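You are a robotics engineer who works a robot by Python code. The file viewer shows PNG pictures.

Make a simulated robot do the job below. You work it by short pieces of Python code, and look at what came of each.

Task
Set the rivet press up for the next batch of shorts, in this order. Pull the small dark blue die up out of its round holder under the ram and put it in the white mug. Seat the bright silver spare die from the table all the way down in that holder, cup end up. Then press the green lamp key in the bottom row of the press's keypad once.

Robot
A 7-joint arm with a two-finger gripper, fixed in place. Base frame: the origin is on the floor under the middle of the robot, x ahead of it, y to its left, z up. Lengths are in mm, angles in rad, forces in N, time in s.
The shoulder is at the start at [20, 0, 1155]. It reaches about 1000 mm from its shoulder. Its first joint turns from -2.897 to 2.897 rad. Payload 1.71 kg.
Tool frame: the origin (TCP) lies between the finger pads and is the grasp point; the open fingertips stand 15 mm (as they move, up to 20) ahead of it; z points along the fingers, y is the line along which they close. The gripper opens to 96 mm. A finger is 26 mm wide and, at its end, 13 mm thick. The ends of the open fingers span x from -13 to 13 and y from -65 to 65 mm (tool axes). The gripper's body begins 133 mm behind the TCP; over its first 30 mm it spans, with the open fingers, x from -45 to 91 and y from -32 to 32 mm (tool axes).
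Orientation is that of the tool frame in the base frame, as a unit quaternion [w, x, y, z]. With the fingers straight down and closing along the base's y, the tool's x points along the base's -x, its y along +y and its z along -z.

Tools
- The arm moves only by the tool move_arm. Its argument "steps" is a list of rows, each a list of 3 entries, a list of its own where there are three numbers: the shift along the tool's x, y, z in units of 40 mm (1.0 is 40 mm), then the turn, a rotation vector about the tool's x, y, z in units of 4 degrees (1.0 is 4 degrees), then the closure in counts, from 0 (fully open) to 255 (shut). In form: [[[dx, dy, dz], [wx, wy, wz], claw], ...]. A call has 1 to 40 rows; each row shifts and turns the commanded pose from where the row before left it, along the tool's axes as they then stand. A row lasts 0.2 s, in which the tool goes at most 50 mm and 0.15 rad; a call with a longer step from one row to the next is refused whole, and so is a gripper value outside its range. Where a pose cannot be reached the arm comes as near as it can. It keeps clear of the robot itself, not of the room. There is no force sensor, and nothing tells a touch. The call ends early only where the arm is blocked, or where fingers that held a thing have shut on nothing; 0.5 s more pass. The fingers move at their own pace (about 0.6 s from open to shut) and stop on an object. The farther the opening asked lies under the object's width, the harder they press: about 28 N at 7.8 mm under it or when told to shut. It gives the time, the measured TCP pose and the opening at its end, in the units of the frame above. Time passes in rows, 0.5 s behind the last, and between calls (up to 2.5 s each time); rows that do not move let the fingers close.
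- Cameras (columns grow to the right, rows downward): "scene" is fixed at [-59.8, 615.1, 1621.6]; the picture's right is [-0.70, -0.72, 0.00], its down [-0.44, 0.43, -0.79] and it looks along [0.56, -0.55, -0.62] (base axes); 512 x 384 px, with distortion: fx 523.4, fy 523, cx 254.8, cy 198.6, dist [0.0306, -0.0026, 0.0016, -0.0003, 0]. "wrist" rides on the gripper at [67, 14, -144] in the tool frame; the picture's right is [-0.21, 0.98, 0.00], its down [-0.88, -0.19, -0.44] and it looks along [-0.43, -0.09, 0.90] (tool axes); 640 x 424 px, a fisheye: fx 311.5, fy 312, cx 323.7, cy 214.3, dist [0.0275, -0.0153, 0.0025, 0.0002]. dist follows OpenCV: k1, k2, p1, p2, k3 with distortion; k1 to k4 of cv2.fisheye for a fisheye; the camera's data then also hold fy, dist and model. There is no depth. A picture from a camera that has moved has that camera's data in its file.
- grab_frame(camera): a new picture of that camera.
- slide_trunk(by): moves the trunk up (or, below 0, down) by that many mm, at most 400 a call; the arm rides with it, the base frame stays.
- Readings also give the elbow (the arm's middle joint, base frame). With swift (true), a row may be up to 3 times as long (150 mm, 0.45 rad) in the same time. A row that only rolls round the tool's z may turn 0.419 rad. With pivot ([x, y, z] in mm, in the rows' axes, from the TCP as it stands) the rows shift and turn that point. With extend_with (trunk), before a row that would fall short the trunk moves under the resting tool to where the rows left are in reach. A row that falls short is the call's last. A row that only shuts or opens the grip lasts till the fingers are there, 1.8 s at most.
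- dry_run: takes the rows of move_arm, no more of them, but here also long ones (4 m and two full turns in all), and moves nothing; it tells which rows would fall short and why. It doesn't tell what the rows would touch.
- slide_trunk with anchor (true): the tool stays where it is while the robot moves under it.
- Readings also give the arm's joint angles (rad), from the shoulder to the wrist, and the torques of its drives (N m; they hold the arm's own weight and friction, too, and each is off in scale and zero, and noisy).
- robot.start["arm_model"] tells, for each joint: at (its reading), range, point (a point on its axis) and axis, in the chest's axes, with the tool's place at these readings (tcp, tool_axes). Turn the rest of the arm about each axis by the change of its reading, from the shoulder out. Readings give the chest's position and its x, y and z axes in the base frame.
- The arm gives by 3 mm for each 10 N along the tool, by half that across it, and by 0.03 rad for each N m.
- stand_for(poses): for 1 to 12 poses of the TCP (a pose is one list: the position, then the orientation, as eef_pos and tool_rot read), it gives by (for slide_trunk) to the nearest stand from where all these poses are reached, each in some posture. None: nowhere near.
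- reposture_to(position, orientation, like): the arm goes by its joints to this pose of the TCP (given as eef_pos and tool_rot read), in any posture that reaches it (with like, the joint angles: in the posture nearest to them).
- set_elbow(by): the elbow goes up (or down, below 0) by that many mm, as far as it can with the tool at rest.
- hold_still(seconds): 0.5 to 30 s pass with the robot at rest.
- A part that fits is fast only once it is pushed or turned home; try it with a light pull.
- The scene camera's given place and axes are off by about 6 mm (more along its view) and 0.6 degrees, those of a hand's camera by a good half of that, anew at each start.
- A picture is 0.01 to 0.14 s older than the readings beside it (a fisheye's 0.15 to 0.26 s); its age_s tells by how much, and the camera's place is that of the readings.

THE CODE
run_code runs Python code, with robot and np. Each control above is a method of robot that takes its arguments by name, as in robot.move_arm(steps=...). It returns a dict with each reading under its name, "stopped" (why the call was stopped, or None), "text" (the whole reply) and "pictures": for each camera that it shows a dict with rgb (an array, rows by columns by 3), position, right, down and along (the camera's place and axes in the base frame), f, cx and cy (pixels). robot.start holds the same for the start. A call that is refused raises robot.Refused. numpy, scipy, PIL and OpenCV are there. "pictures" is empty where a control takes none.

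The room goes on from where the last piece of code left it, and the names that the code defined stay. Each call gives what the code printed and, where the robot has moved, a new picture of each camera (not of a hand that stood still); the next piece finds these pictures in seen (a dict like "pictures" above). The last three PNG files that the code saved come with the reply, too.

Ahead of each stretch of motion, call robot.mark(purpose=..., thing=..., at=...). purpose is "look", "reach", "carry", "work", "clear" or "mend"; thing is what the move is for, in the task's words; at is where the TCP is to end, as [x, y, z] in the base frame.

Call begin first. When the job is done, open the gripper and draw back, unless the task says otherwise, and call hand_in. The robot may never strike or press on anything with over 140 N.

Request:
begin()

```text
The code runs in /workdir/runs/start0.
time_s: 0.0
eef_pos: [251.5, 444.0, 1285.7]
tool_rot: [0.0, 0.0, 1.0, 0.001]
finger_gap: 96.1
joint angles: [-1.005, 0.284, 0.176, 1.358, -0.065, 1.496, 1.18]
joint torques: [-0.3, -23.96, 1.56, -6.49, 0.11, -0.14, 0.07]
elbow: [91.4, 128.1, 1532.8]
trunk travel left (down, up): [-234.0, 151.0]
chest position: [18.3, 0.1, 1154.5]
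chest axes: [[0.9999, -0.0002, -0.0165], [0.0002, 1.0, -0.0001], [0.0165, 0.0001, 0.9999]]
at 0 s; pictures: scene, wrist
```

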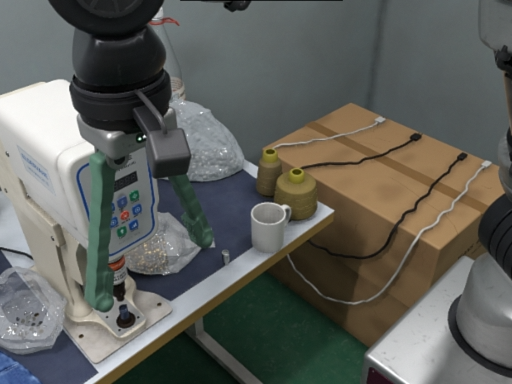

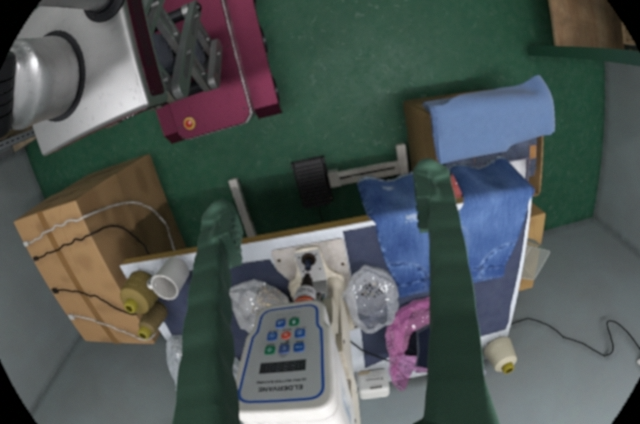

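```python
from PIL import Image
import cv2, json
s=robot.start
for k,v in s.items():
    if k!='pictures': print(k,v)
for c,p in s['pictures'].items():
    print(c,{k:v for k,v in p.items() if k!='rgb'})
def show(p,name,box=None,k=3):
    im=Image.fromarray(p['rgb'] if isinstance(p,dict) else p)
    if box: im=im.crop(box)
    im=im.resize((int(im.width*k),int(im.height*k)),Image.BICUBIC); im.save(name)
show(s['pictures']['scene'],'a.png',None,3)
show(s['pictures']['wrist'],'b.png',(100,200,420,424),4)
```

```text
stopped None
text time_s: 0.0
eef_pos: [251.5, 444.0, 1285.7]
tool_rot: [0.0, 0.0, 1.0, 0.001]
finger_gap: 96.1
joint angles: [-1.005, 0.284, 0.176, 1.358, -0.065, 1.496, 1.18]
joint torques: [-0.3, -23.96, 1.56, -6.49, 0.11, -0.14, 0.07]
elbow: [91.4, 128.1, 1532.8]
trunk travel left (down, up): [-234.0, 151.0]
chest position: [18.3, 0.1, 1154.5]
chest axes: [[0.9999, -0.0002, -0.0165], [0.0002, 1.0, -0.0001], [0.0165, 0.0001, 0.9999]]
time_s 0.0
eef_pos [251.5, 444.0, 1285.7]
tool_rot [0.0, 0.0, 1.0, 0.001]
finger_gap 96.1
joint angles [-1.005, 0.284, 0.176, 1.358, -0.065, 1.496, 1.18]
joint torques [-0.3, -23.96, 1.56, -6.49, 0.11, -0.14, 0.07]
elbow [91.4, 128.1, 1532.8]
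trunk travel left (down, up) [-234.0, 151.0]
chest position [18.3, 0.1, 1154.5]
chest axes [[0.9999, -0.0002, -0.0165], [0.0002, 1.0, -0.0001], [0.0165, 0.0001, 0.9999]]
arm_model {'at': [-1.00566, 0.28519, 0.17628, 1.35769, -0.06388, 1.49505, 1.17984], 'range': [[-2.86234, 2.86234], [-1.46608, 2.05949], [-2.56563, 2.56563], [0.03491, 2.56563], [-2.86234, 2.86234], [-2.00713, 2.00713], [-3.00197, 3.00197]], 'point': [[3.7, -0.1, -168.9], [0.9, -0.1, 0.5], [17.2, 28.6, 116.6], [69.1, 129.9, 377.3], [112.6, 231.1, 409.1], [200.4, 442.6, 395.0], [202.7, 442.8, 325.0]], 'axis': [[0.0165, 0.0001, -0.9999], [-0.8444, 0.5356, -0.0139], [0.1348, 0.2375, 0.962], [-0.9223, 0.3851, 0.0342], [0.3826, 0.9219, -0.0614], [-0.9239, 0.3815, -0.0296], [0.0329, 0.002, -0.9995]], 'slides': [False, False, False, False, False, False, False], 'tcp': [208.8, 443.1, 138.2], 'tool_axes': [[-0.9995, 0.0005, -0.0329], [0.0004, 1.0, 0.002], [0.0329, 0.002, -0.9995]]}
scene {'position': array([ -59.8,  615.1, 1621.6]), 'right': array([-0.6986, -0.7155,  0.    ]), 'down': array([-0.4427,  0.4323, -0.7856]), 'along': array([ 0.5621, -0.5488, -0.6188]), 'f': 523.4, 'cx': 254.8, 'cy': 198.6, 'fy': 523.0, 'dist': array([ 0.0306, -0.0026,  0.0016, -0.0003,  0.    ]), 'model': 'radial', 'age_s': 0.03}
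wrist {'position': array([ 184. ,  459.2, 1429.4]), 'right': array([0.207 , 0.9783, 0.0015]), 'down': array([ 0.8769, -0.1863,  0.4431]), 'along': array([ 0.4337, -0.0904, -0.8965]), 'f': 311.5, 'cx': 323.7, 'cy': 214.3, 'fy': 312.0, 'dist': array([ 0.0275, -0.0153,  0.0025,  0.0002]), 'model': 'fisheye', 'age_s': 0.244}
at 0 s; pictures: a.png, b.png
```

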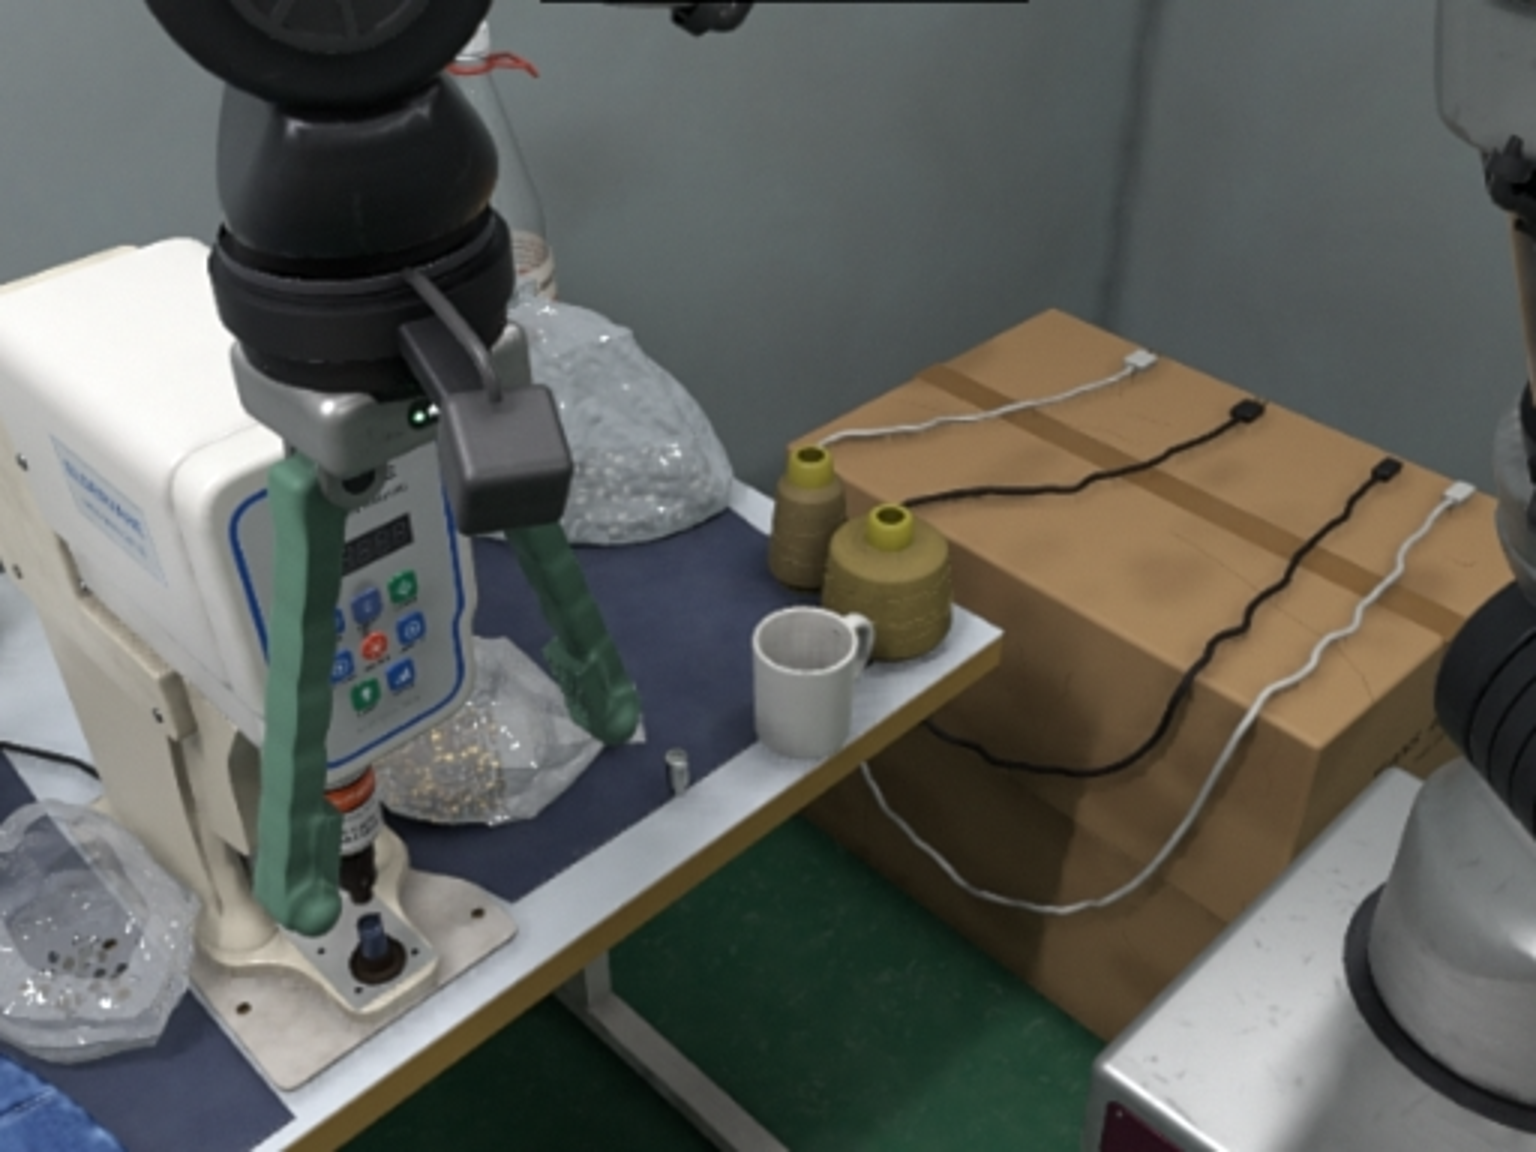

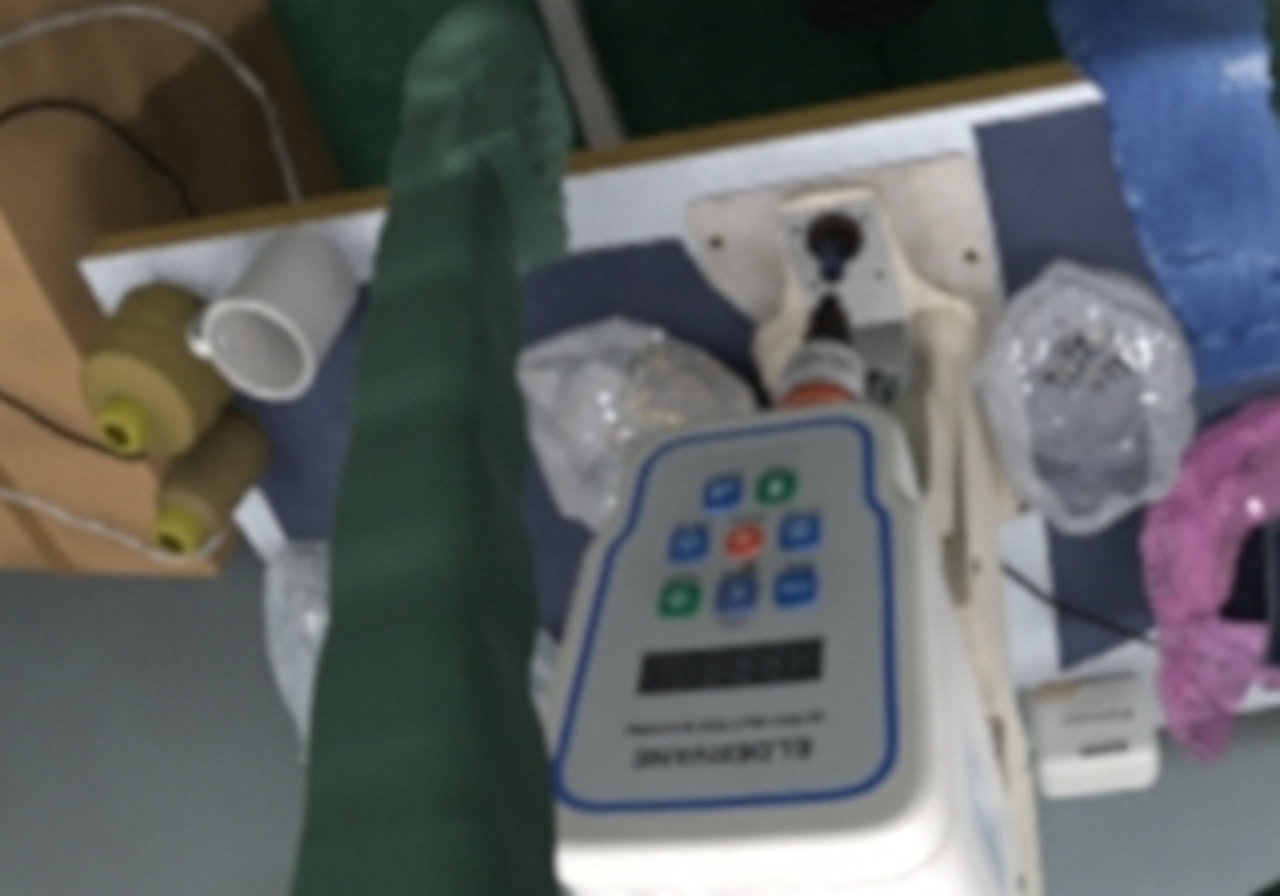

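```python
from scipy.spatial.transform import Rotation as Rot
from scipy.optimize import least_squares
np.set_printoptions(precision=2,suppress=True,linewidth=150)
def Kmat(p): return np.array([[p['f'],0,p['cx']],[0,p.get('fy',p['f']),p['cy']],[0,0,1.]])
def Rc(p): return np.array([p['right'],p['down'],p['along']],float).T
def ray(p,uv):
    pt=np.array(uv,float).reshape(1,1,2)
    if p['model']=='fisheye': x=cv2.fisheye.undistortPoints(pt,Kmat(p),np.array(p['dist'],float))[0,0]
    else: x=cv2.undistortPoints(pt,Kmat(p),np.array(p['dist'],float))[0,0]
    d=Rc(p)@np.array([x[0],x[1],1.]); return np.array(p['position'],float),d/np.linalg.norm(d)
def proj(p,X):
    X=np.atleast_2d(np.array(X,float)); c=(X-p['position'])@Rc(p)
    if p['model']=='fisheye':
        r=np.hypot(c[:,0],c[:,1]); th=np.arctan2(r,c[:,2]); k=p['dist']
        td=th*(1+k[0]*th**2+k[1]*th**4+k[2]*th**6+k[3]*th**8)
        u=np.c_[p['f']*td*c[:,0]/r+p['cx'],p['fy']*td*c[:,1]/r+p['cy']]
    else: u=cv2.projectPoints(c.reshape(-1,1,3),np.zeros(3),np.zeros(3),Kmat(p),np.array(p['dist'],float))[0].reshape(-1,2)
    return u if len(u)>1 else u[0]
def tri(*obs):
    A=np.zeros((3,3));b=np.zeros(3);rs=[]
    for p,uv in obs:
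        o,d=ray(p,uv);M=np.eye(3)-np.outer(d,d);A+=M;b+=M@o;rs.append((o,M))
    X=np.linalg.solve(A,b); return X,np.array([np.linalg.norm(M@(X-o)) for o,M in rs])
def onz(p,uv,z):
    o,d=ray(p,uv); return o+d*(z-o[2])/d[2]
S0=s['pictures']['scene'];W0=s['pictures']['wrist']
sa=lambda x,y:((x+.5)/3-.5,(y+.5)/3-.5)
wb=lambda x,y:(100+(x+.5)/4-.5,200+(y+.5)/4-.5)
pts={'die top':((371,921),(832,268)),'holder':((378,962),(834,238)),'holeL':((243,1008),(971,256)),'holeR':((478,913),(715,242)),
'lamp':((367,695),(776,487)),'red':((374,646),(744,540)),'green top':((402,587),(679,598)),'blue bot':((401,676),(722,492)),'mug':((805,639),(258,351)),'cone':((890,517),(118,435)),'cone2':((810,456),(174,542)),'ram tip':((362,900),(830,293))}
for k,(a,b) in pts.items(): print(k,*tri((S0,sa(*a)),(W0,wb(*b))))
show(S0,'a.png',(70,230,190,370),8)
show(S0,'b.png',(200,180,320,290),8)
```

```text
die top [598.28 331.47 829.85] [2.84 2.84]
holder [623.73 322.93 758.93] [3.66 3.66]
holeL [653.39 407.92 761.48] [4.37 4.37]
holeR [629.64 237.45 732.77] [2.51 2.51]
lamp [ 529.49  335.44 1073.15] [3.75 3.75]
red [ 531.54  324.45 1098.87] [3.23 3.23]
green top [ 535.48  300.06 1122.33] [2.97 2.97]
blue bot [ 541.75  307.73 1060.82] [3. 3.]
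mug [604.43 -77.92 824.29] [0.95 0.95]
cone [ 632.73 -206.07  867.03] [2.35 2.35]
cone2 [ 734.98 -214.62  875.43] [2.01 2.01]
ram tip [613.35 327.19 834.1 ] [2.39 2.39]
at 0 s; pictures: a.png, b.png
```

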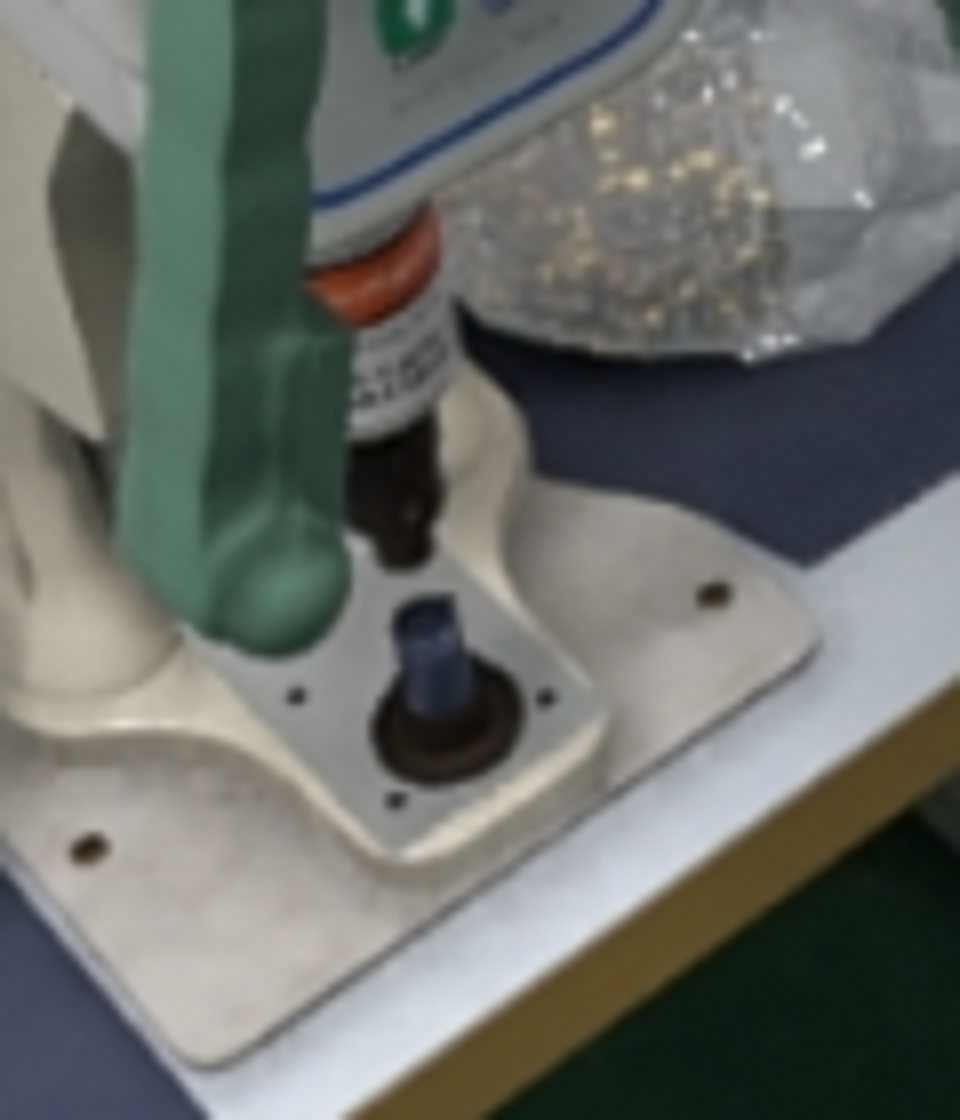

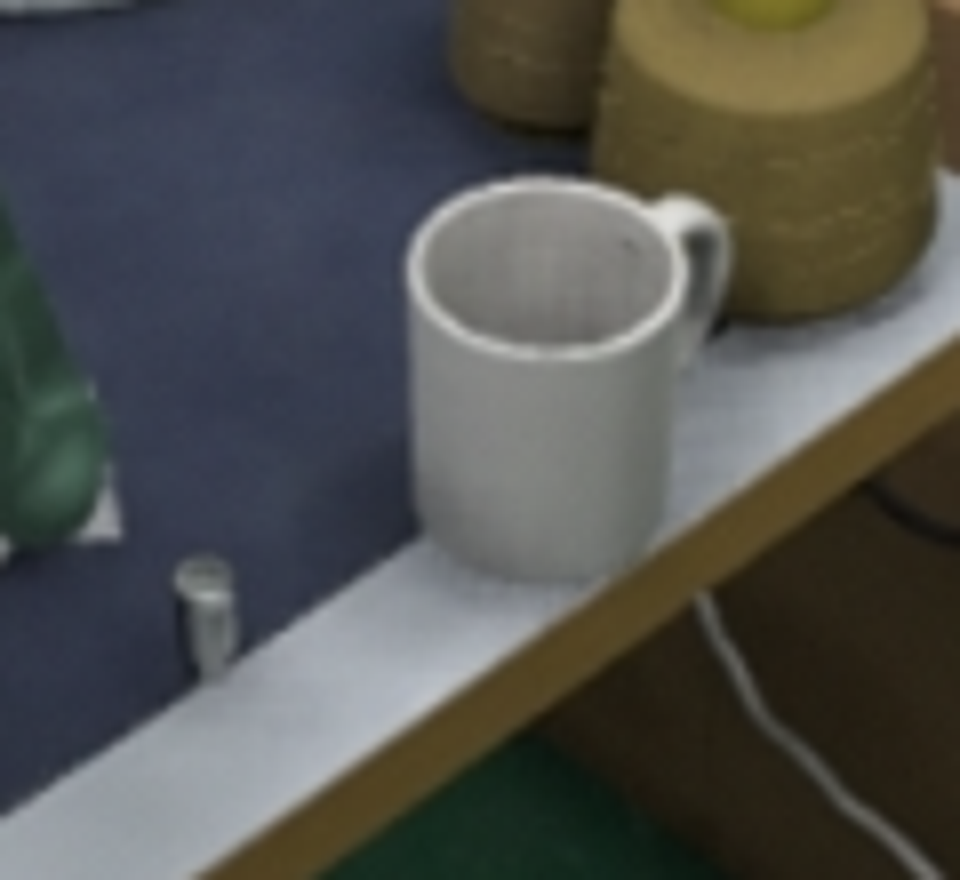

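```python
for z in (730,750,770):
    print(z,[onz(S0,sa(*q),z) for q in [(1002,632),(258,1150),(680,793),(803,735),(288,1090),(516,930),(243,1008),(478,913)]])
    print('   W',[onz(W0,wb(*q),z) for q in [(80,264),(1090,82),(971,256),(715,242)]])
def q2R(q): return Rot.from_quat([q[1],q[2],q[3],q[0]]).as_matrix()
def R2q(R):
    q=Rot.from_matrix(R).as_quat(); return [float(q[3]),float(q[0]),float(q[1]),float(q[2])]
def ori(yaw,tilt):
    y,t=np.radians([yaw,tilt]); z=np.array([np.cos(y)*np.cos(t),np.sin(y)*np.cos(t),-np.sin(t)])
    x=np.array([np.cos(y)*np.sin(t),np.sin(y)*np.sin(t),np.cos(t)]); return np.c_[x,np.cross(z,x),z]
for t in (10,20,30):
  for yaw in (0,-5,15):
    print(t,yaw,robot.stand_for(poses=[[615,327,810]+R2q(ori(yaw,t)),[500,327,860]+R2q(ori(yaw,t)),[610,60,780]+R2q(ori(yaw,t)),[600,-75,800]+R2q(ori(yaw,85)),[530,335,1073]+R2q(ori(yaw,0))])['text'])
```

```text
730 [array([ 566.46, -291.19,  730.  ]), array([570.32, 446.98, 730.  ]), array([617.7 ,  48.07, 730.  ]), array([596.52, -69.04, 730.  ]), array([595.55, 410.79, 730.  ]), array([597.81, 224.41, 730.  ]), array([674.41, 398.65, 730.  ]), array([629.86, 234.57, 730.  ])]
   W [array([ 566.13, -295.61,  730.  ]), array([564.15, 505.93, 730.  ]), array([680.41, 407.58, 730.  ]), array([633.29, 238.32, 730.  ])]
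750 [array([ 552.41, -270.86,  750.  ]), array([556.18, 450.75, 750.  ]), array([602.5 ,  60.79, 750.  ]), array([581.8 , -53.69, 750.  ]), array([580.85, 415.37, 750.  ]), array([583.06, 233.17, 750.  ]), array([657.94, 403.5 , 750.  ]), array([614.39, 243.1 , 750.  ])]
   W [array([ 555.2 , -274.03,  750.  ]), array([553.28, 504.6 , 750.  ]), array([666.21, 409.06, 750.  ]), array([620.44, 244.64, 750.  ])]
770 [array([ 538.36, -250.53,  770.  ]), array([542.05, 454.52, 770.  ]), array([587.31,  73.51, 770.  ]), array([567.08, -38.34, 770.  ]), array([566.15, 419.96, 770.  ]), array([568.31, 241.94, 770.  ]), array([641.47, 408.36, 770.  ]), array([598.92, 251.64, 770.  ])]
   W [array([ 544.27, -252.44,  770.  ]), array([542.41, 503.26, 770.  ]), array([652.02, 410.53, 770.  ]), array([607.6 , 250.95, 770.  ])]
10 0 by: 0.0
10 -5 by: 0.0
10 15 by: 0.0
20 0 by: 0.0
20 -5 by: 0.0
20 15 by: 0.0
30 0 by: 0.0
30 -5 by: 0.0
30 15 by: 0.0
at 0 s; pictures: scene, wrist
```

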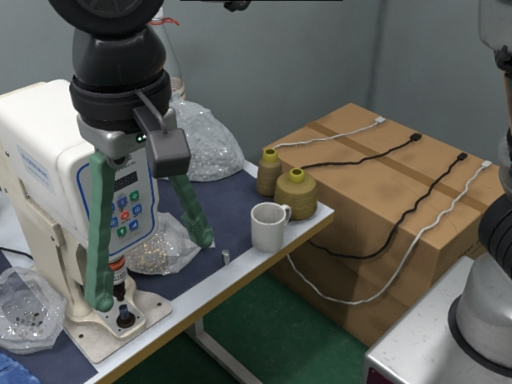

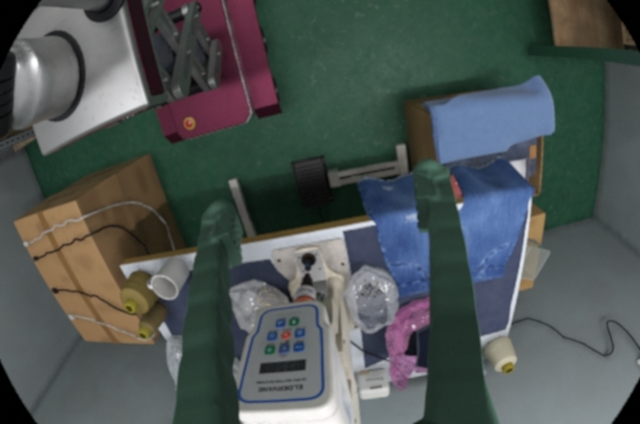

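```python
from scipy.spatial.transform import Slerp
from scipy.interpolate import PchipInterpolator, CubicSpline
cmdP=np.array(s['eef_pos'],float); cmdR=q2R(s['tool_rot']); cmdG=0
def oriR(yaw,tilt,roll=0): return ori(yaw,tilt)@Rot.from_rotvec([0,0,np.radians(roll)]).as_matrix()
def rows_from(poses,P=None,R=None):
    P=cmdP.copy() if P is None else P; R=cmdR.copy() if R is None else R; rows=[]
    for p,r,g in poses:
        d=R.T@(np.array(p)-P)/40; w=np.degrees(Rot.from_matrix(R.T@r).as_rotvec())/4
        rows.append([[float(v) for v in d],[float(v) for v in w],int(round(g))]); P=np.array(p,float);R=r
    return rows
def path(way,n,ease=True):
    # way: rows of x,y,z,yaw,tilt,roll,grip
    way=np.array(way,float)
    d=[max(np.linalg.norm(b[:3]-a[:3])/50,np.linalg.norm(b[3:6]-a[3:6])/8.6,1e-3) for a,b in zip(way[:-1],way[1:])]
    u=np.r_[0,np.cumsum(d)];u/=u[-1]
    f=PchipInterpolator(u,way)
    v=np.ones(n)
    if ease and n>=4: v[0]=.5;v[-1]=.35;v[-2]=.75
    t=np.cumsum(v)/v.sum()
    return [(w[:3],oriR(*w[3:6]),w[6]) for w in f(np.clip(t,0,1))]
def chk(rows):
    return max(np.linalg.norm(r[0])*40 for r in rows),max(np.radians(np.linalg.norm(r[1])*4) for r in rows)
for roll in (180,-180):
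    ps=path([[*cmdP,0,90,roll,0],[420,350,930,0,25,0,0]],28)
    rows=rows_from(ps);print(chk(rows)); r=robot.dry_run(steps=rows);print(r)
```

```text
(np.float64(15.212829539548425), np.float64(0.12556118918393325))
{'stopped': None, 'text': 'every row is in reach', 'every row is in reach': '', 'pictures': {}}
(np.float64(15.212829539548425), np.float64(0.12556118918393325))
{'stopped': None, 'text': "would fall short: row 13, 14, 15, 16, 17, 18, 19, 20, 21, 22, 23, 24, 25, 26, 27, 28 (row 13: the arm would meet the robot's body; short by 7.0 mm and 0.052 rad; another posture of the arm reaches the last pose; with extend_with the robot looks for a place from which the rows are in reach)", 'would fall short': "row 13, 14, 15, 16, 17, 18, 19, 20, 21, 22, 23, 24, 25, 26, 27, 28 (row 13: the arm would meet the robot's body; short by 7.0 mm and 0.052 rad; another posture of the arm reaches the last pose; with extend_with the robot looks for a place from which the rows are in reach)", 'pictures': {}}
at 0 s; pictures: scene, wrist
```

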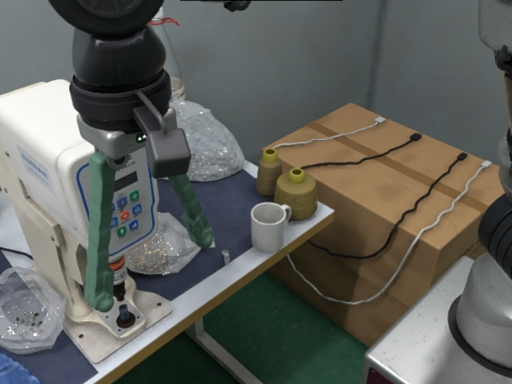

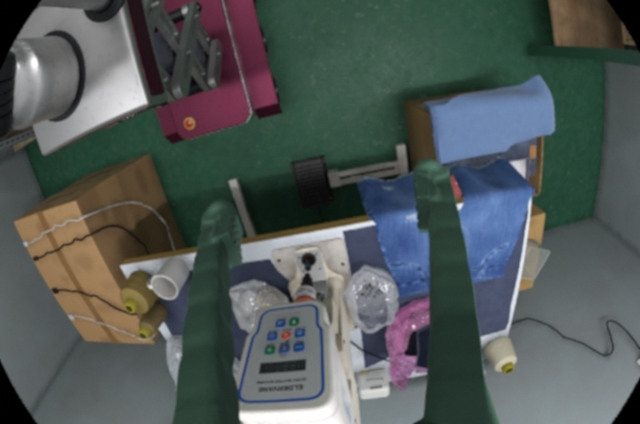

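```python
for tl in (15,25,30):
  for yw in (0,-12):
    way=[[*cmdP,0,90,180,0],[420,360,930,yw,tl,0,0]]
    ps=path(way,6,False)
    for w in [[615,327,810,yw,tl,0,0],[520,327,850,yw,tl,0,0],[540,130,900,0,50,0,0],[590,-60,890,0,85,0,0],[590,-60,790,0,85,0,0],[590,-60,890,0,85,0,0],[540,60,830,yw,tl,0,0],[603,60,780,yw,tl,0,0],[520,327,850,yw,tl,0,0],[615,327,810,yw,tl,0,0],[460,340,880,yw,tl,0,0],[460,345,1073,yw,10,0,0],[520,335,1073,yw,10,0,0]]:
        ps.append((w[:3],oriR(*w[3:6]),0))
    print(tl,yw,robot.dry_run(steps=rows_from(ps))['text'])
# anvil edges
ac=lambda x,y:(70+(x+.5)/8-.5,230+(y+.5)/8-.5)
for q in [(395,852),(598,712),(232,690),(296,695),(396,800),(545,698),(447,725)]: print(q,onz(S0,ac(*q),785))
```

```text
15 0 would fall short: row 13, 14, 15, 16 (row 13: joint 5 at its end (1 is at the shoulder); short by 51.0 mm and 0.419 rad; another posture of the arm reaches the last pose; with extend_with the robot looks for a place from which the rows are in reach)
15 -12 every row is in reach
25 0 would fall short: row 13, 14, 15 (row 13: joint 5 at its end (1 is at the shoulder); short by 34.0 mm and 0.262 rad; another posture of the arm reaches the last pose; with extend_with the robot looks for a place from which the rows are in reach)
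25 -12 every row is in reach
30 0 would fall short: row 18, 19 (row 18: the arm would meet the robot's body; short by 63.0 mm and 0.122 rad; another posture of the arm reaches the last pose; with extend_with the robot looks for a place from which the rows are in reach)
30 -12 every row is in reach
(395, 852) [576.55 360.2  785.  ]
(598, 712) [577.35 301.05 785.  ]
(232, 690) [647.31 362.14 785.  ]
(296, 695) [634.71 351.63 785.  ]
(396, 800) [589.57 351.59 785.  ]
(545, 698) [590.28 307.95 785.  ]
(447, 725) [600.28 330.04 785.  ]
at 0 s; pictures: scene, wrist
```

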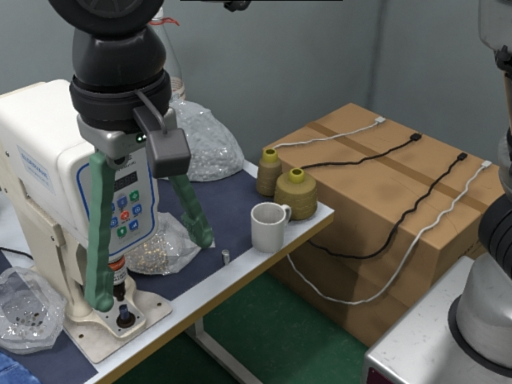

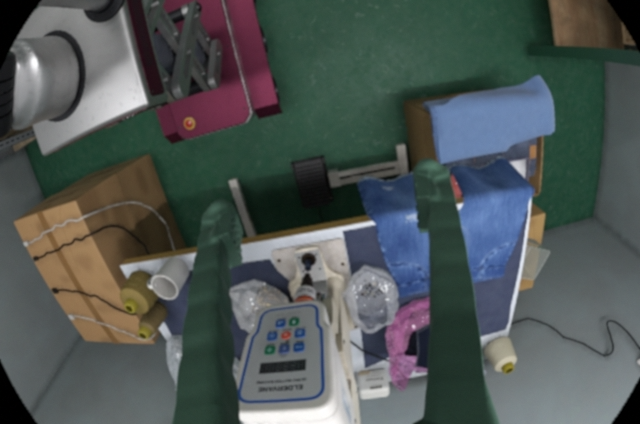

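```python
am=s['arm_model'];q0=np.array(am['at']);rng=np.array(am['range'])
CP=np.array(s['chest position']);CA=np.array(s['chest axes']).T
def fk(q,allp=False):
    R=np.eye(3);t=np.zeros(3);P=[]
    for i in range(7):
        a=np.array(am['axis'][i]);p=np.array(am['point'][i]);P.append(CP+CA@(R@p+t))
        Ri=Rot.from_rotvec(a/np.linalg.norm(a)*(q[i]-q0[i])).as_matrix();ti=p-Ri@p
        t=R@ti+t;R=R@Ri
    X=CP+CA@(R@np.array(am['tcp'])+t);Rt=CA@R@np.array(am['tool_axes']).T
    return (X,Rt,np.array(P)) if allp else (X,Rt)
print(fk(q0,True))
def ik(P,R,qi,w=5):
    f=lambda q:np.r_[fk(q)[0]-P,300*Rot.from_matrix(fk(q)[1].T@R).as_rotvec(),w*(q-qi)]
    r=least_squares(f,np.clip(qi,rng[:,0]+1e-3,rng[:,1]-1e-3),bounds=(rng[:,0],rng[:,1]));return r.x,np.linalg.norm(r.fun[:6])
for yw in (0,10,20):
    q=q0.copy();print('yaw',yw)
    d=np.array([np.cos(np.radians(yw)),np.sin(np.radians(yw))])
    a=np.array([605,330])-190*d
    ps=path([[*cmdP,0,90,180,0],[*a,930,yw,25,0,0],[605,330,810,yw,25,0,0]],20)
    for i,(p,r,g) in enumerate(ps):
        q,e=ik(p,r,q)
        if i%3==1: print(p,q,round(e,1),fk(q,True)[2][3])
```

```text
(array([ 229.45,  443.17, 1289.2 ]), array([[-1.  ,  0.  ,  0.02],
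       [ 0.  ,  1.  ,  0.  ],
       [-0.02,  0.  , -1.  ]]), array([[  19.21,   -0.02,  985.56],
       [  19.21,   -0.  , 1154.99],
       [  37.43,   28.71, 1270.8 ],
       [  93.64,  130.02, 1530.61],
       [ 137.69,  231.22, 1561.68],
       [ 225.29,  442.7 , 1546.11],
       [ 226.43,  442.89, 1476.08]]))
yaw 0
[ 253.01  424.48 1267.88] [-0.98  0.22  0.23  1.53 -0.24  1.33  0.71] 0.0 [  81.57  108.17 1539.63]
[ 265.15  390.14 1218.2 ] [-1.01  0.12  0.3   1.9  -0.64  1.07  0.13] 0.0 [  55.17   78.96 1549.97]
[ 289.54  362.74 1152.82] [-1.06  0.19  0.32  2.19 -1.13  0.97 -0.1 ] 0.0 [  62.8   101.92 1543.9 ]
[ 326.33  343.12 1075.35] [-1.1   0.41  0.25  2.36 -1.59  1.05 -0.1 ] 0.0 [  99.45  177.19 1509.53]
[375.65 332.13 989.42] [-1.09  0.71  0.14  2.36 -1.9   1.17 -0.06] 0.0 [ 150.24  260.75 1434.95]
[457.16 330.   894.89] [-0.98  1.    0.04  2.17 -2.14  1.18  0.  ] 0.0 [ 217.39  299.03 1341.64]
[605. 330. 810.] [-0.8   1.25 -0.06  1.74 -2.32  0.99 -0.08] 0.0 [ 295.26  281.22 1245.81]
yaw 10
[ 253.06  408.08 1267.95] [-0.96  0.18  0.22  1.58 -0.22  1.31  0.66] 0.1 [  74.45   93.5  1544.53]
[ 265.52  354.65 1218.35] [-0.98  0.01  0.27  2.02 -0.61  0.97  0.  ] 0.0 [  34.61   41.45 1556.96]
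[ 290.47  321.71 1152.99] [-1.    0.05  0.29  2.36 -1.22  0.8  -0.14] 0.1 [  39.75   52.98 1555.38]
[ 327.95  304.39 1075.51] [-1.01  0.31  0.25  2.56 -1.86  0.97  0.02] 0.1 [  95.55  140.32 1526.5 ]
[378.   297.82 989.55] [-0.99  0.69  0.13  2.55 -2.23  1.24  0.09] 0.0 [ 172.44  240.68 1441.57]
[459.53 302.16 894.99] [-0.88  0.99  0.01  2.33 -2.47  1.28  0.11] 0.0 [ 247.14  276.46 1342.48]
[605. 330. 810.] [-0.74  1.24 -0.07  1.82 -2.6   1.03  0.02] 0.0 [ 311.36  262.62 1250.99]
yaw 20
[ 253.2   396.87 1268.14] [-0.95  0.15  0.22  1.62 -0.21  1.29  0.61] 0.1 [  69.16   83.39 1547.53]
[ 266.65  328.93 1218.78] [-0.96 -0.07  0.23  2.11 -0.58  0.89 -0.13] 0.0 [  17.42   12.97 1559.18]
[ 293.3   289.57 1153.51] [-0.95 -0.07  0.24  2.49 -1.33  0.63 -0.2 ] 0.1 [  16.1    11.76 1559.2 ]
[ 332.86  271.   1076.01] [-0.92  0.23  0.21  2.57 -1.98  0.81 -0.1 ] 40.9 [  91.04  108.17 1537.97]
[385.04 265.4  989.95] [-0.88  0.69  0.08  2.57 -2.48  1.21  0.06] 40.7 [ 199.78  221.82 1440.87]
[466.56 275.31 895.29] [-0.75  1.01 -0.05  2.43 -2.81  1.39  0.14] 0.0 [ 283.95  244.88 1337.96]
[605. 330. 810.] [-0.81  1.25 -0.25  1.87 -2.86  1.03  0.24] 2.0 [ 298.12  278.53 1245.36]
at 0 s; pictures: none, as the robot has not moved
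```

```python
for c in ([251.5,444,1285.7],[229.45,443.17,1289.2]):
    c=np.array(c)
    print([(proj(S0,c+[0,dy,-8])+.5)*3-.5 for dy in (56,-56)])
```

```text
[array([292.74, 885.78]), array([596.78, 701.58])]
[array([335.32, 919.04]), array([642.46, 725.49])]
at 0 s; pictures: none, as the robot has not moved
```

```python
log=[];cur=np.array([*cmdP,0,90,180,0.])
def go(way,n,ease=True,dry=False):
    global cmdP,cmdR,cur,last
    ps=path([cur]+[list(w) for w in way],n,ease);rows=rows_from(ps)
    t=robot.dry_run(steps=rows)['text'];print(np.array(chk(rows)),t)
    if dry or not t.startswith('every'): return
    r=robot.move_arm(steps=rows);last=r;log.append(r)
    cmdP,cmdR=np.array(ps[-1][0]),ps[-1][1];cur=np.array(way[-1],float)
    rep(r);return r
def rep(r):
    print('stopped',r['stopped'],'t',r['time_s'],'pos',r['eef_pos'],'err',np.array(r['eef_pos'])-cmdP,'rot err deg',np.degrees(Rot.from_matrix(q2R(r['tool_rot'])@cmdR.T).as_rotvec()),'gap',r['finger_gap'])
    print(r['joint angles'],r['joint torques'],r['chest position'])
robot.mark(purpose='reach',thing='small dark blue die',at=[605,330,810])
r=go([[400,335,960,0,27,0,0]],26)
print(fk(np.array(r['joint angles']))[0],r['text'])
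```

```text
[15.21  0.14] every row is in reach
stopped None t 6.3 pos [398.5, 334.1, 959.1] err [-1.5 -0.9 -0.9] rot err deg [ 0.16 -0.09 -0.04] gap 96.1
[-1.196, 0.775, 0.0, 2.334, -1.929, 1.105, -0.031] [-0.42, -27.84, -0.19, -1.49, 0.16, 0.91, 0.02] [18.3, 0.1, 1154.5]
[381.47 333.48 966.83] time_s: 6.3
eef_pos: [398.5, 334.1, 959.1]
tool_rot: [-0.001, 0.852, -0.001, 0.523]
finger_gap: 96.1
joint angles: [-1.196, 0.775, 0.0, 2.334, -1.929, 1.105, -0.031]
joint torques: [-0.42, -27.84, -0.19, -1.49, 0.16, 0.91, 0.02]
elbow: [133.5, 288.1, 1416.9]
joints allow a turn about the tool's z of: [3.491, -3.142]
trunk travel left (down, up): [-234.0, 151.0]
chest position: [18.3, 0.1, 1154.5]
chest axes: [[0.9999, -0.0001, -0.0164], [0.0001, 1.0, -0.0001], [0.0164, 0.0001, 0.9999]]
at 6 s; pictures: scene, wrist
```

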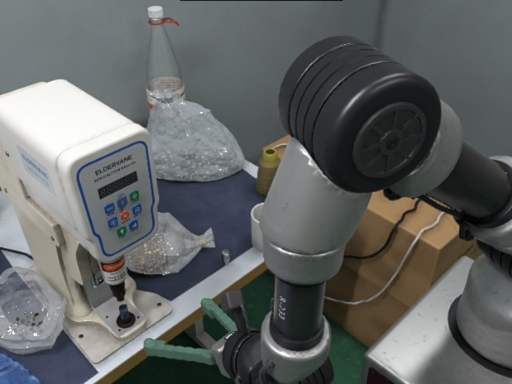

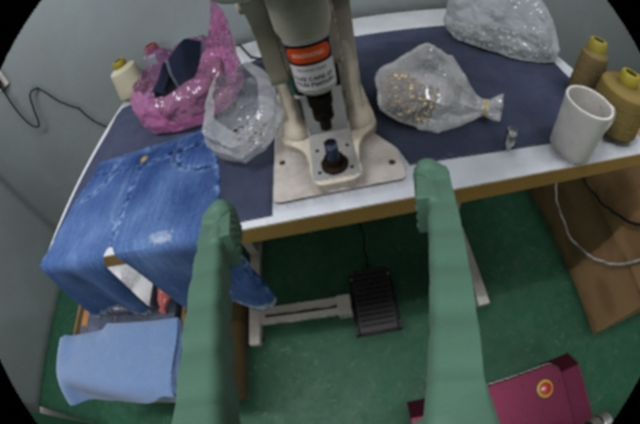

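```python
def avg(cam,n=5):
    ps=[robot.grab_frame(camera=cam)['pictures'][cam] for _ in range(n)]
    p=dict(ps[-1]);p['rgb']=np.mean([q['rgb'].astype(float) for q in ps],0).round().astype(np.uint8);return p
from PIL import ImageDraw
def zoom(p,name,box,k=8,marks=None,step=10,gamma=1):
    a=p['rgb'];a=(255*(a/255.)**gamma).astype(np.uint8)
    im=Image.fromarray(a).crop(box);im=im.resize((im.width*k,im.height*k),Image.BICUBIC);d=ImageDraw.Draw(im)
    T=lambda u,v:((u-box[0]+.5)*k,(v-box[1]+.5)*k)
    for u in range(-(-box[0]//step)*step,box[2],step):
        x=T(u,0)[0];d.line([x,0,x,8],fill='yellow');d.text((x+2,8),str(u),fill='yellow')
    for v in range(-(-box[1]//step)*step,box[3],step):
        y=T(0,v)[1];d.line([0,y,8,y],fill='yellow');d.text((10,y-5),str(v),fill='yellow')
    if marks is not None:
        for u,v in np.atleast_2d(marks):
            x,y=T(u,v);d.ellipse([x-1.2,y-1.2,x+1.2,y+1.2],fill='red')
    im.save(name);return lambda x,y:(box[0]+x/k-.5,box[1]+y/k-.5)
W1=avg('wrist');S1=avg('scene')
za=zoom(W1,'a.png',(265,85,415,210),8)
zb=zoom(W1,'b.png',(480,25,640,175),6)
zc=zoom(S1,'c.png',(55,240,185,370),8)
```

```text
at 6 s; pictures: a.png, b.png, c.png
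```

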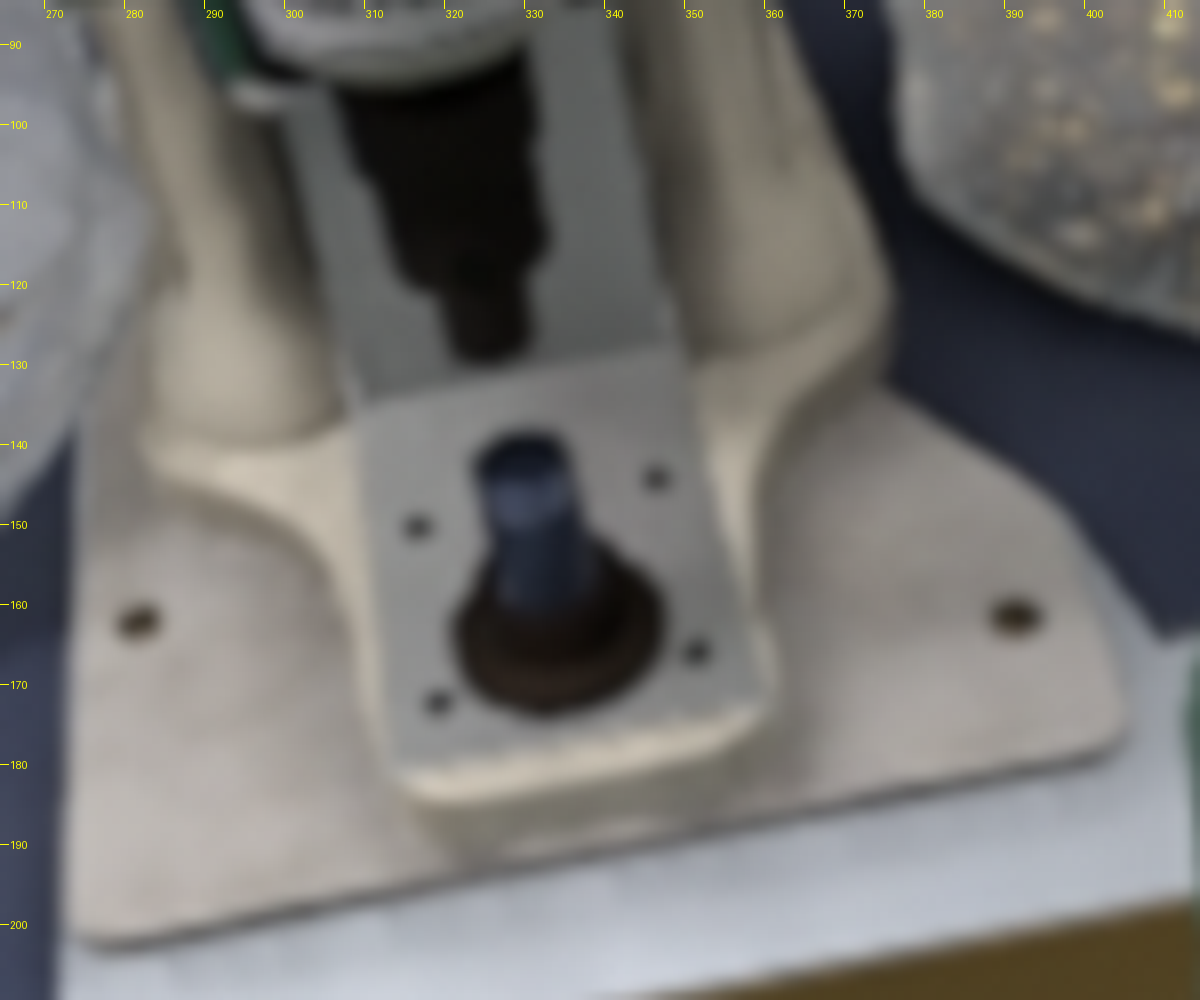

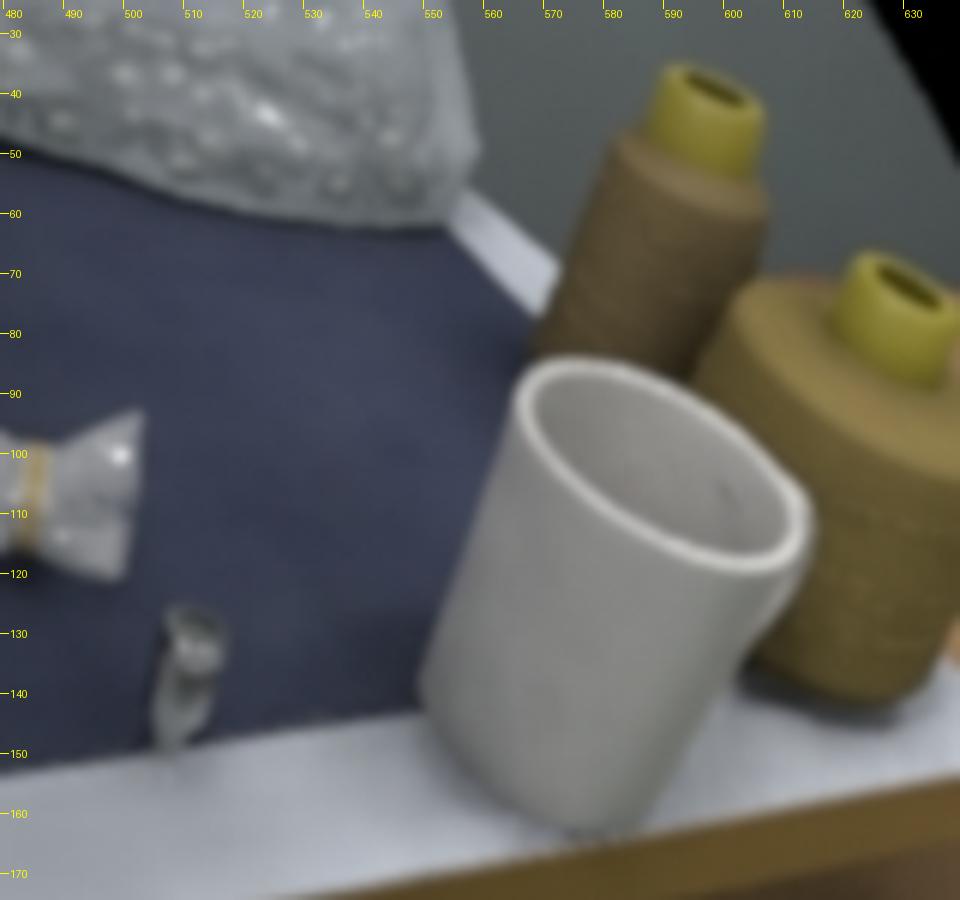

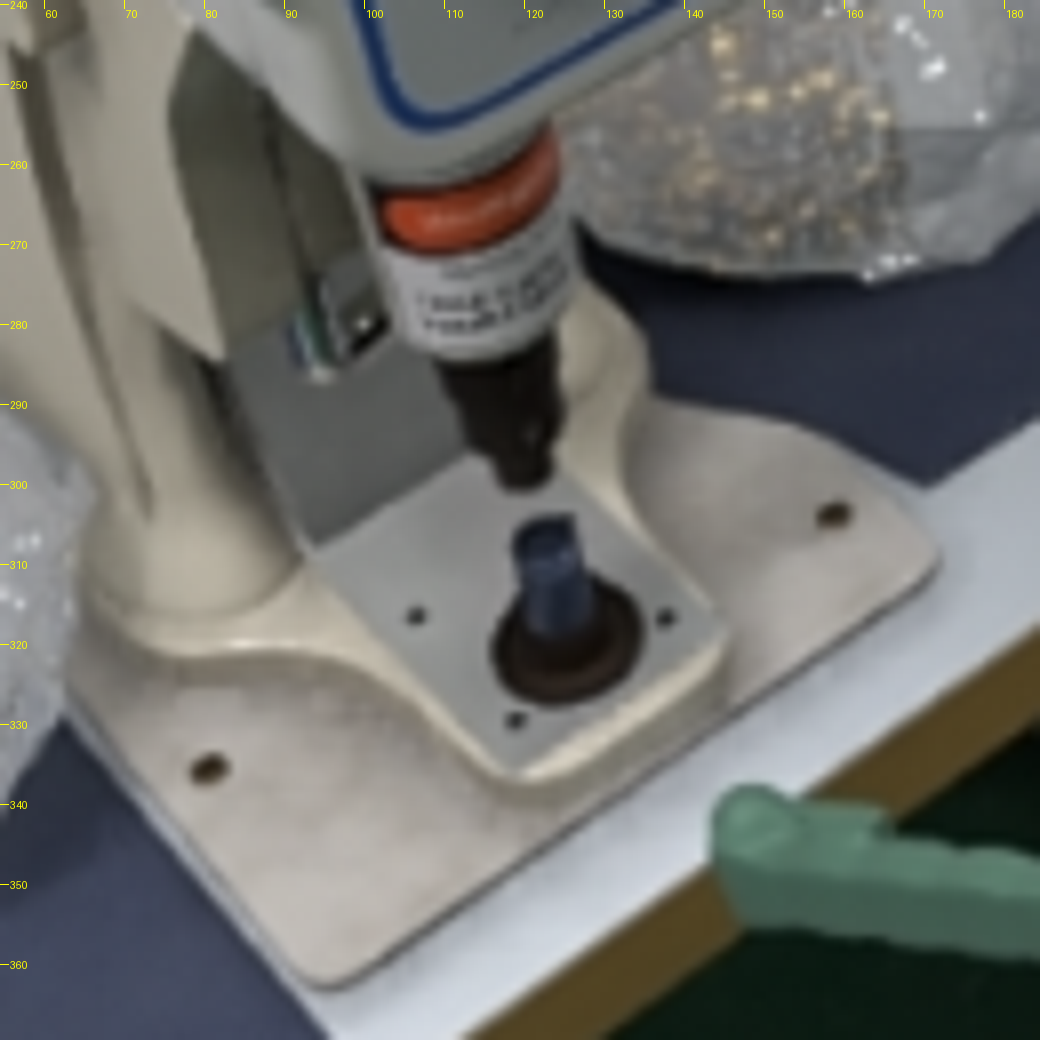

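```python
def blob(p,uv,r=3,dark=True):
    g=p['rgb'].astype(float).mean(2);u,v=uv
    for _ in range(4):
        yy,xx=np.mgrid[int(v-r-2):int(v+r+4),int(u-r-2):int(u+r+4)];a=g[yy,xx];d=np.hypot(xx-u,yy-v)
        bg=np.median(a[(d>r)&(d<r+2)]);w=(bg-a) if dark else (a-bg);w=np.clip(w-.3*w[d<=r].max(),0,None)*(d<=r+.5)
        u,v=(w*xx).sum()/w.sum(),(w*yy).sum()/w.sum()
    return (u,v)
V={'S':S1,'W0':W0,'W1':W1}
O={'hL':{'S':blob(S1,zc(209,769),3),'W0':blob(W0,wb(971,256),2.5),'W1':blob(W1,za(139,622),4)},
'hR':{'S':blob(S1,zc(833,515),3),'W0':blob(W0,wb(715,242),2.5),'W1':blob(W1,za(1016,617),4)},
'aBL':{'S':blob(S1,zc(416,616),2),'W0':blob(W0,wb(879,274),2),'W1':blob(W1,za(417,527),2.5)},
'aFL':{'S':blob(S1,zc(516,720),2),'W1':blob(W1,za(438,703),2.5)},
'aFR':{'S':blob(S1,zc(666,618),2),'W1':blob(W1,za(697,653),2.5)},
'cone':{'S':sa(890,516),'W0':wb(118,435),'W1':zb(908,287)},
'cone2':{'S':sa(810,455),'W0':wb(174,542),'W1':zb(716,90)},
'mug':{'S':sa(805,639),'W0':wb(258,351),'W1':zb(663,465)},
'lamp':{'S':sa(367,695),'W0':wb(776,487)},'red':{'S':sa(374,646),'W0':wb(744,540)},'gtop':{'S':sa(402,587),'W0':wb(679,598)},'bbot':{'S':sa(401,676),'W0':wb(722,492)}}
E={'dietop':{'S':zc(545,541),'W1':za(522,466),'W0':wb(832,268)},'holder':{'S':zc(567,638),'W1':za(558,627)},'ram':{'S':zc(524,470),'W1':za(487,335)},'spare top':{'S':(200+205/8-.5,180+578/8-.5),'W1':zb(196,624)},'spare foot':{'S':(200+213/8-.5,180+672/8-.5),'W1':zb(172,745)}}
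for D in (O,E):
  for k,o in D.items(): print(k,*tri(*[(V[c],u) for c,u in o.items()]))
for k,o in O.items():
  if 'W0' in o and 'W1' in o: print(k,*tri(*[(V[c],u) for c,u in o.items() if c!='S']))
```

```text
hL [644.99 409.37 774.34] [5.5  3.8  1.95]
hR [603.49 252.15 772.47] [4.58 2.76 1.85]
aBL [635.29 352.75 791.24] [4.65 2.89 1.83]
aFL [585.76 352.87 795.04] [3.08 3.08]
aFR [584.48 310.39 796.68] [2.77 2.77]
cone [ 616.14 -183.95  887.23] [2.68 2.23 0.52]
cone2 [ 713.85 -191.    896.45] [2.02 2.15 0.45]
mug [578.73 -48.6  858.18] [2.44 2.27 0.72]
lamp [ 529.49  335.44 1073.15] [3.75 3.75]
red [ 531.54  324.45 1098.87] [3.23 3.23]
gtop [ 535.48  300.06 1122.33] [2.97 2.97]
bbot [ 541.75  307.73 1060.82] [3. 3.]
dietop [598.06 331.92 831.75] [3.24 2.37 2.09]
holder [594.81 331.74 798.4 ] [2.66 2.66]
ram [593.92 332.52 861.21] [2.53 2.53]
spare top [573.41  89.33 828.57] [1.85 1.85]
spare foot [569.43  90.34 796.39] [1.03 1.03]
hL [651.91 410.27 770.7 ] [0.06 0.06]
hR [607.79 251.48 770.78] [0.1 0.1]
aBL [639.58 352.61 790.01] [0.14 0.14]
cone [ 618.65 -186.21  886.75] [0.78 0.78]
cone2 [ 716.32 -192.89  895.88] [1.1 1.1]
mug [580.73 -49.96 857.82] [1.12 1.12]
at 6 s; pictures: none, as the robot has not moved
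```

```python
robot.mark(purpose='reach',thing='small dark blue die',at=[600,332,820])
r=go([[530,332,855,0,22,0,135]],8)
W2=avg('wrist');V['W2']=W2
u=proj(W2,[600,332,820]);print(u)
za=zoom(W2,'a.png',(int(u[0])-70,int(u[1])-80,int(u[0])+70,int(u[1])+70),7,gamma=.7)
zb=zoom(W2,'b.png',(200,20,520,320),4,step=20)
```

```text
[25.32  0.01] every row is in reach
stopped None t 8.3 pos [529.5, 330.4, 855.8] err [-0.5 -1.6  0.8] rot err deg [-0.19  0.02 -0.13] gap 45.3
[-1.009, 1.127, -0.113, 2.021, -2.208, 1.122, 0.066] [-0.58, -34.52, -1.77, -0.8, 0.12, 0.99, 0.08] [18.6, 0.1, 1154.5]
[322.94 172.91]
at 8 s; pictures: scene, wrist, a.png, b.png
```

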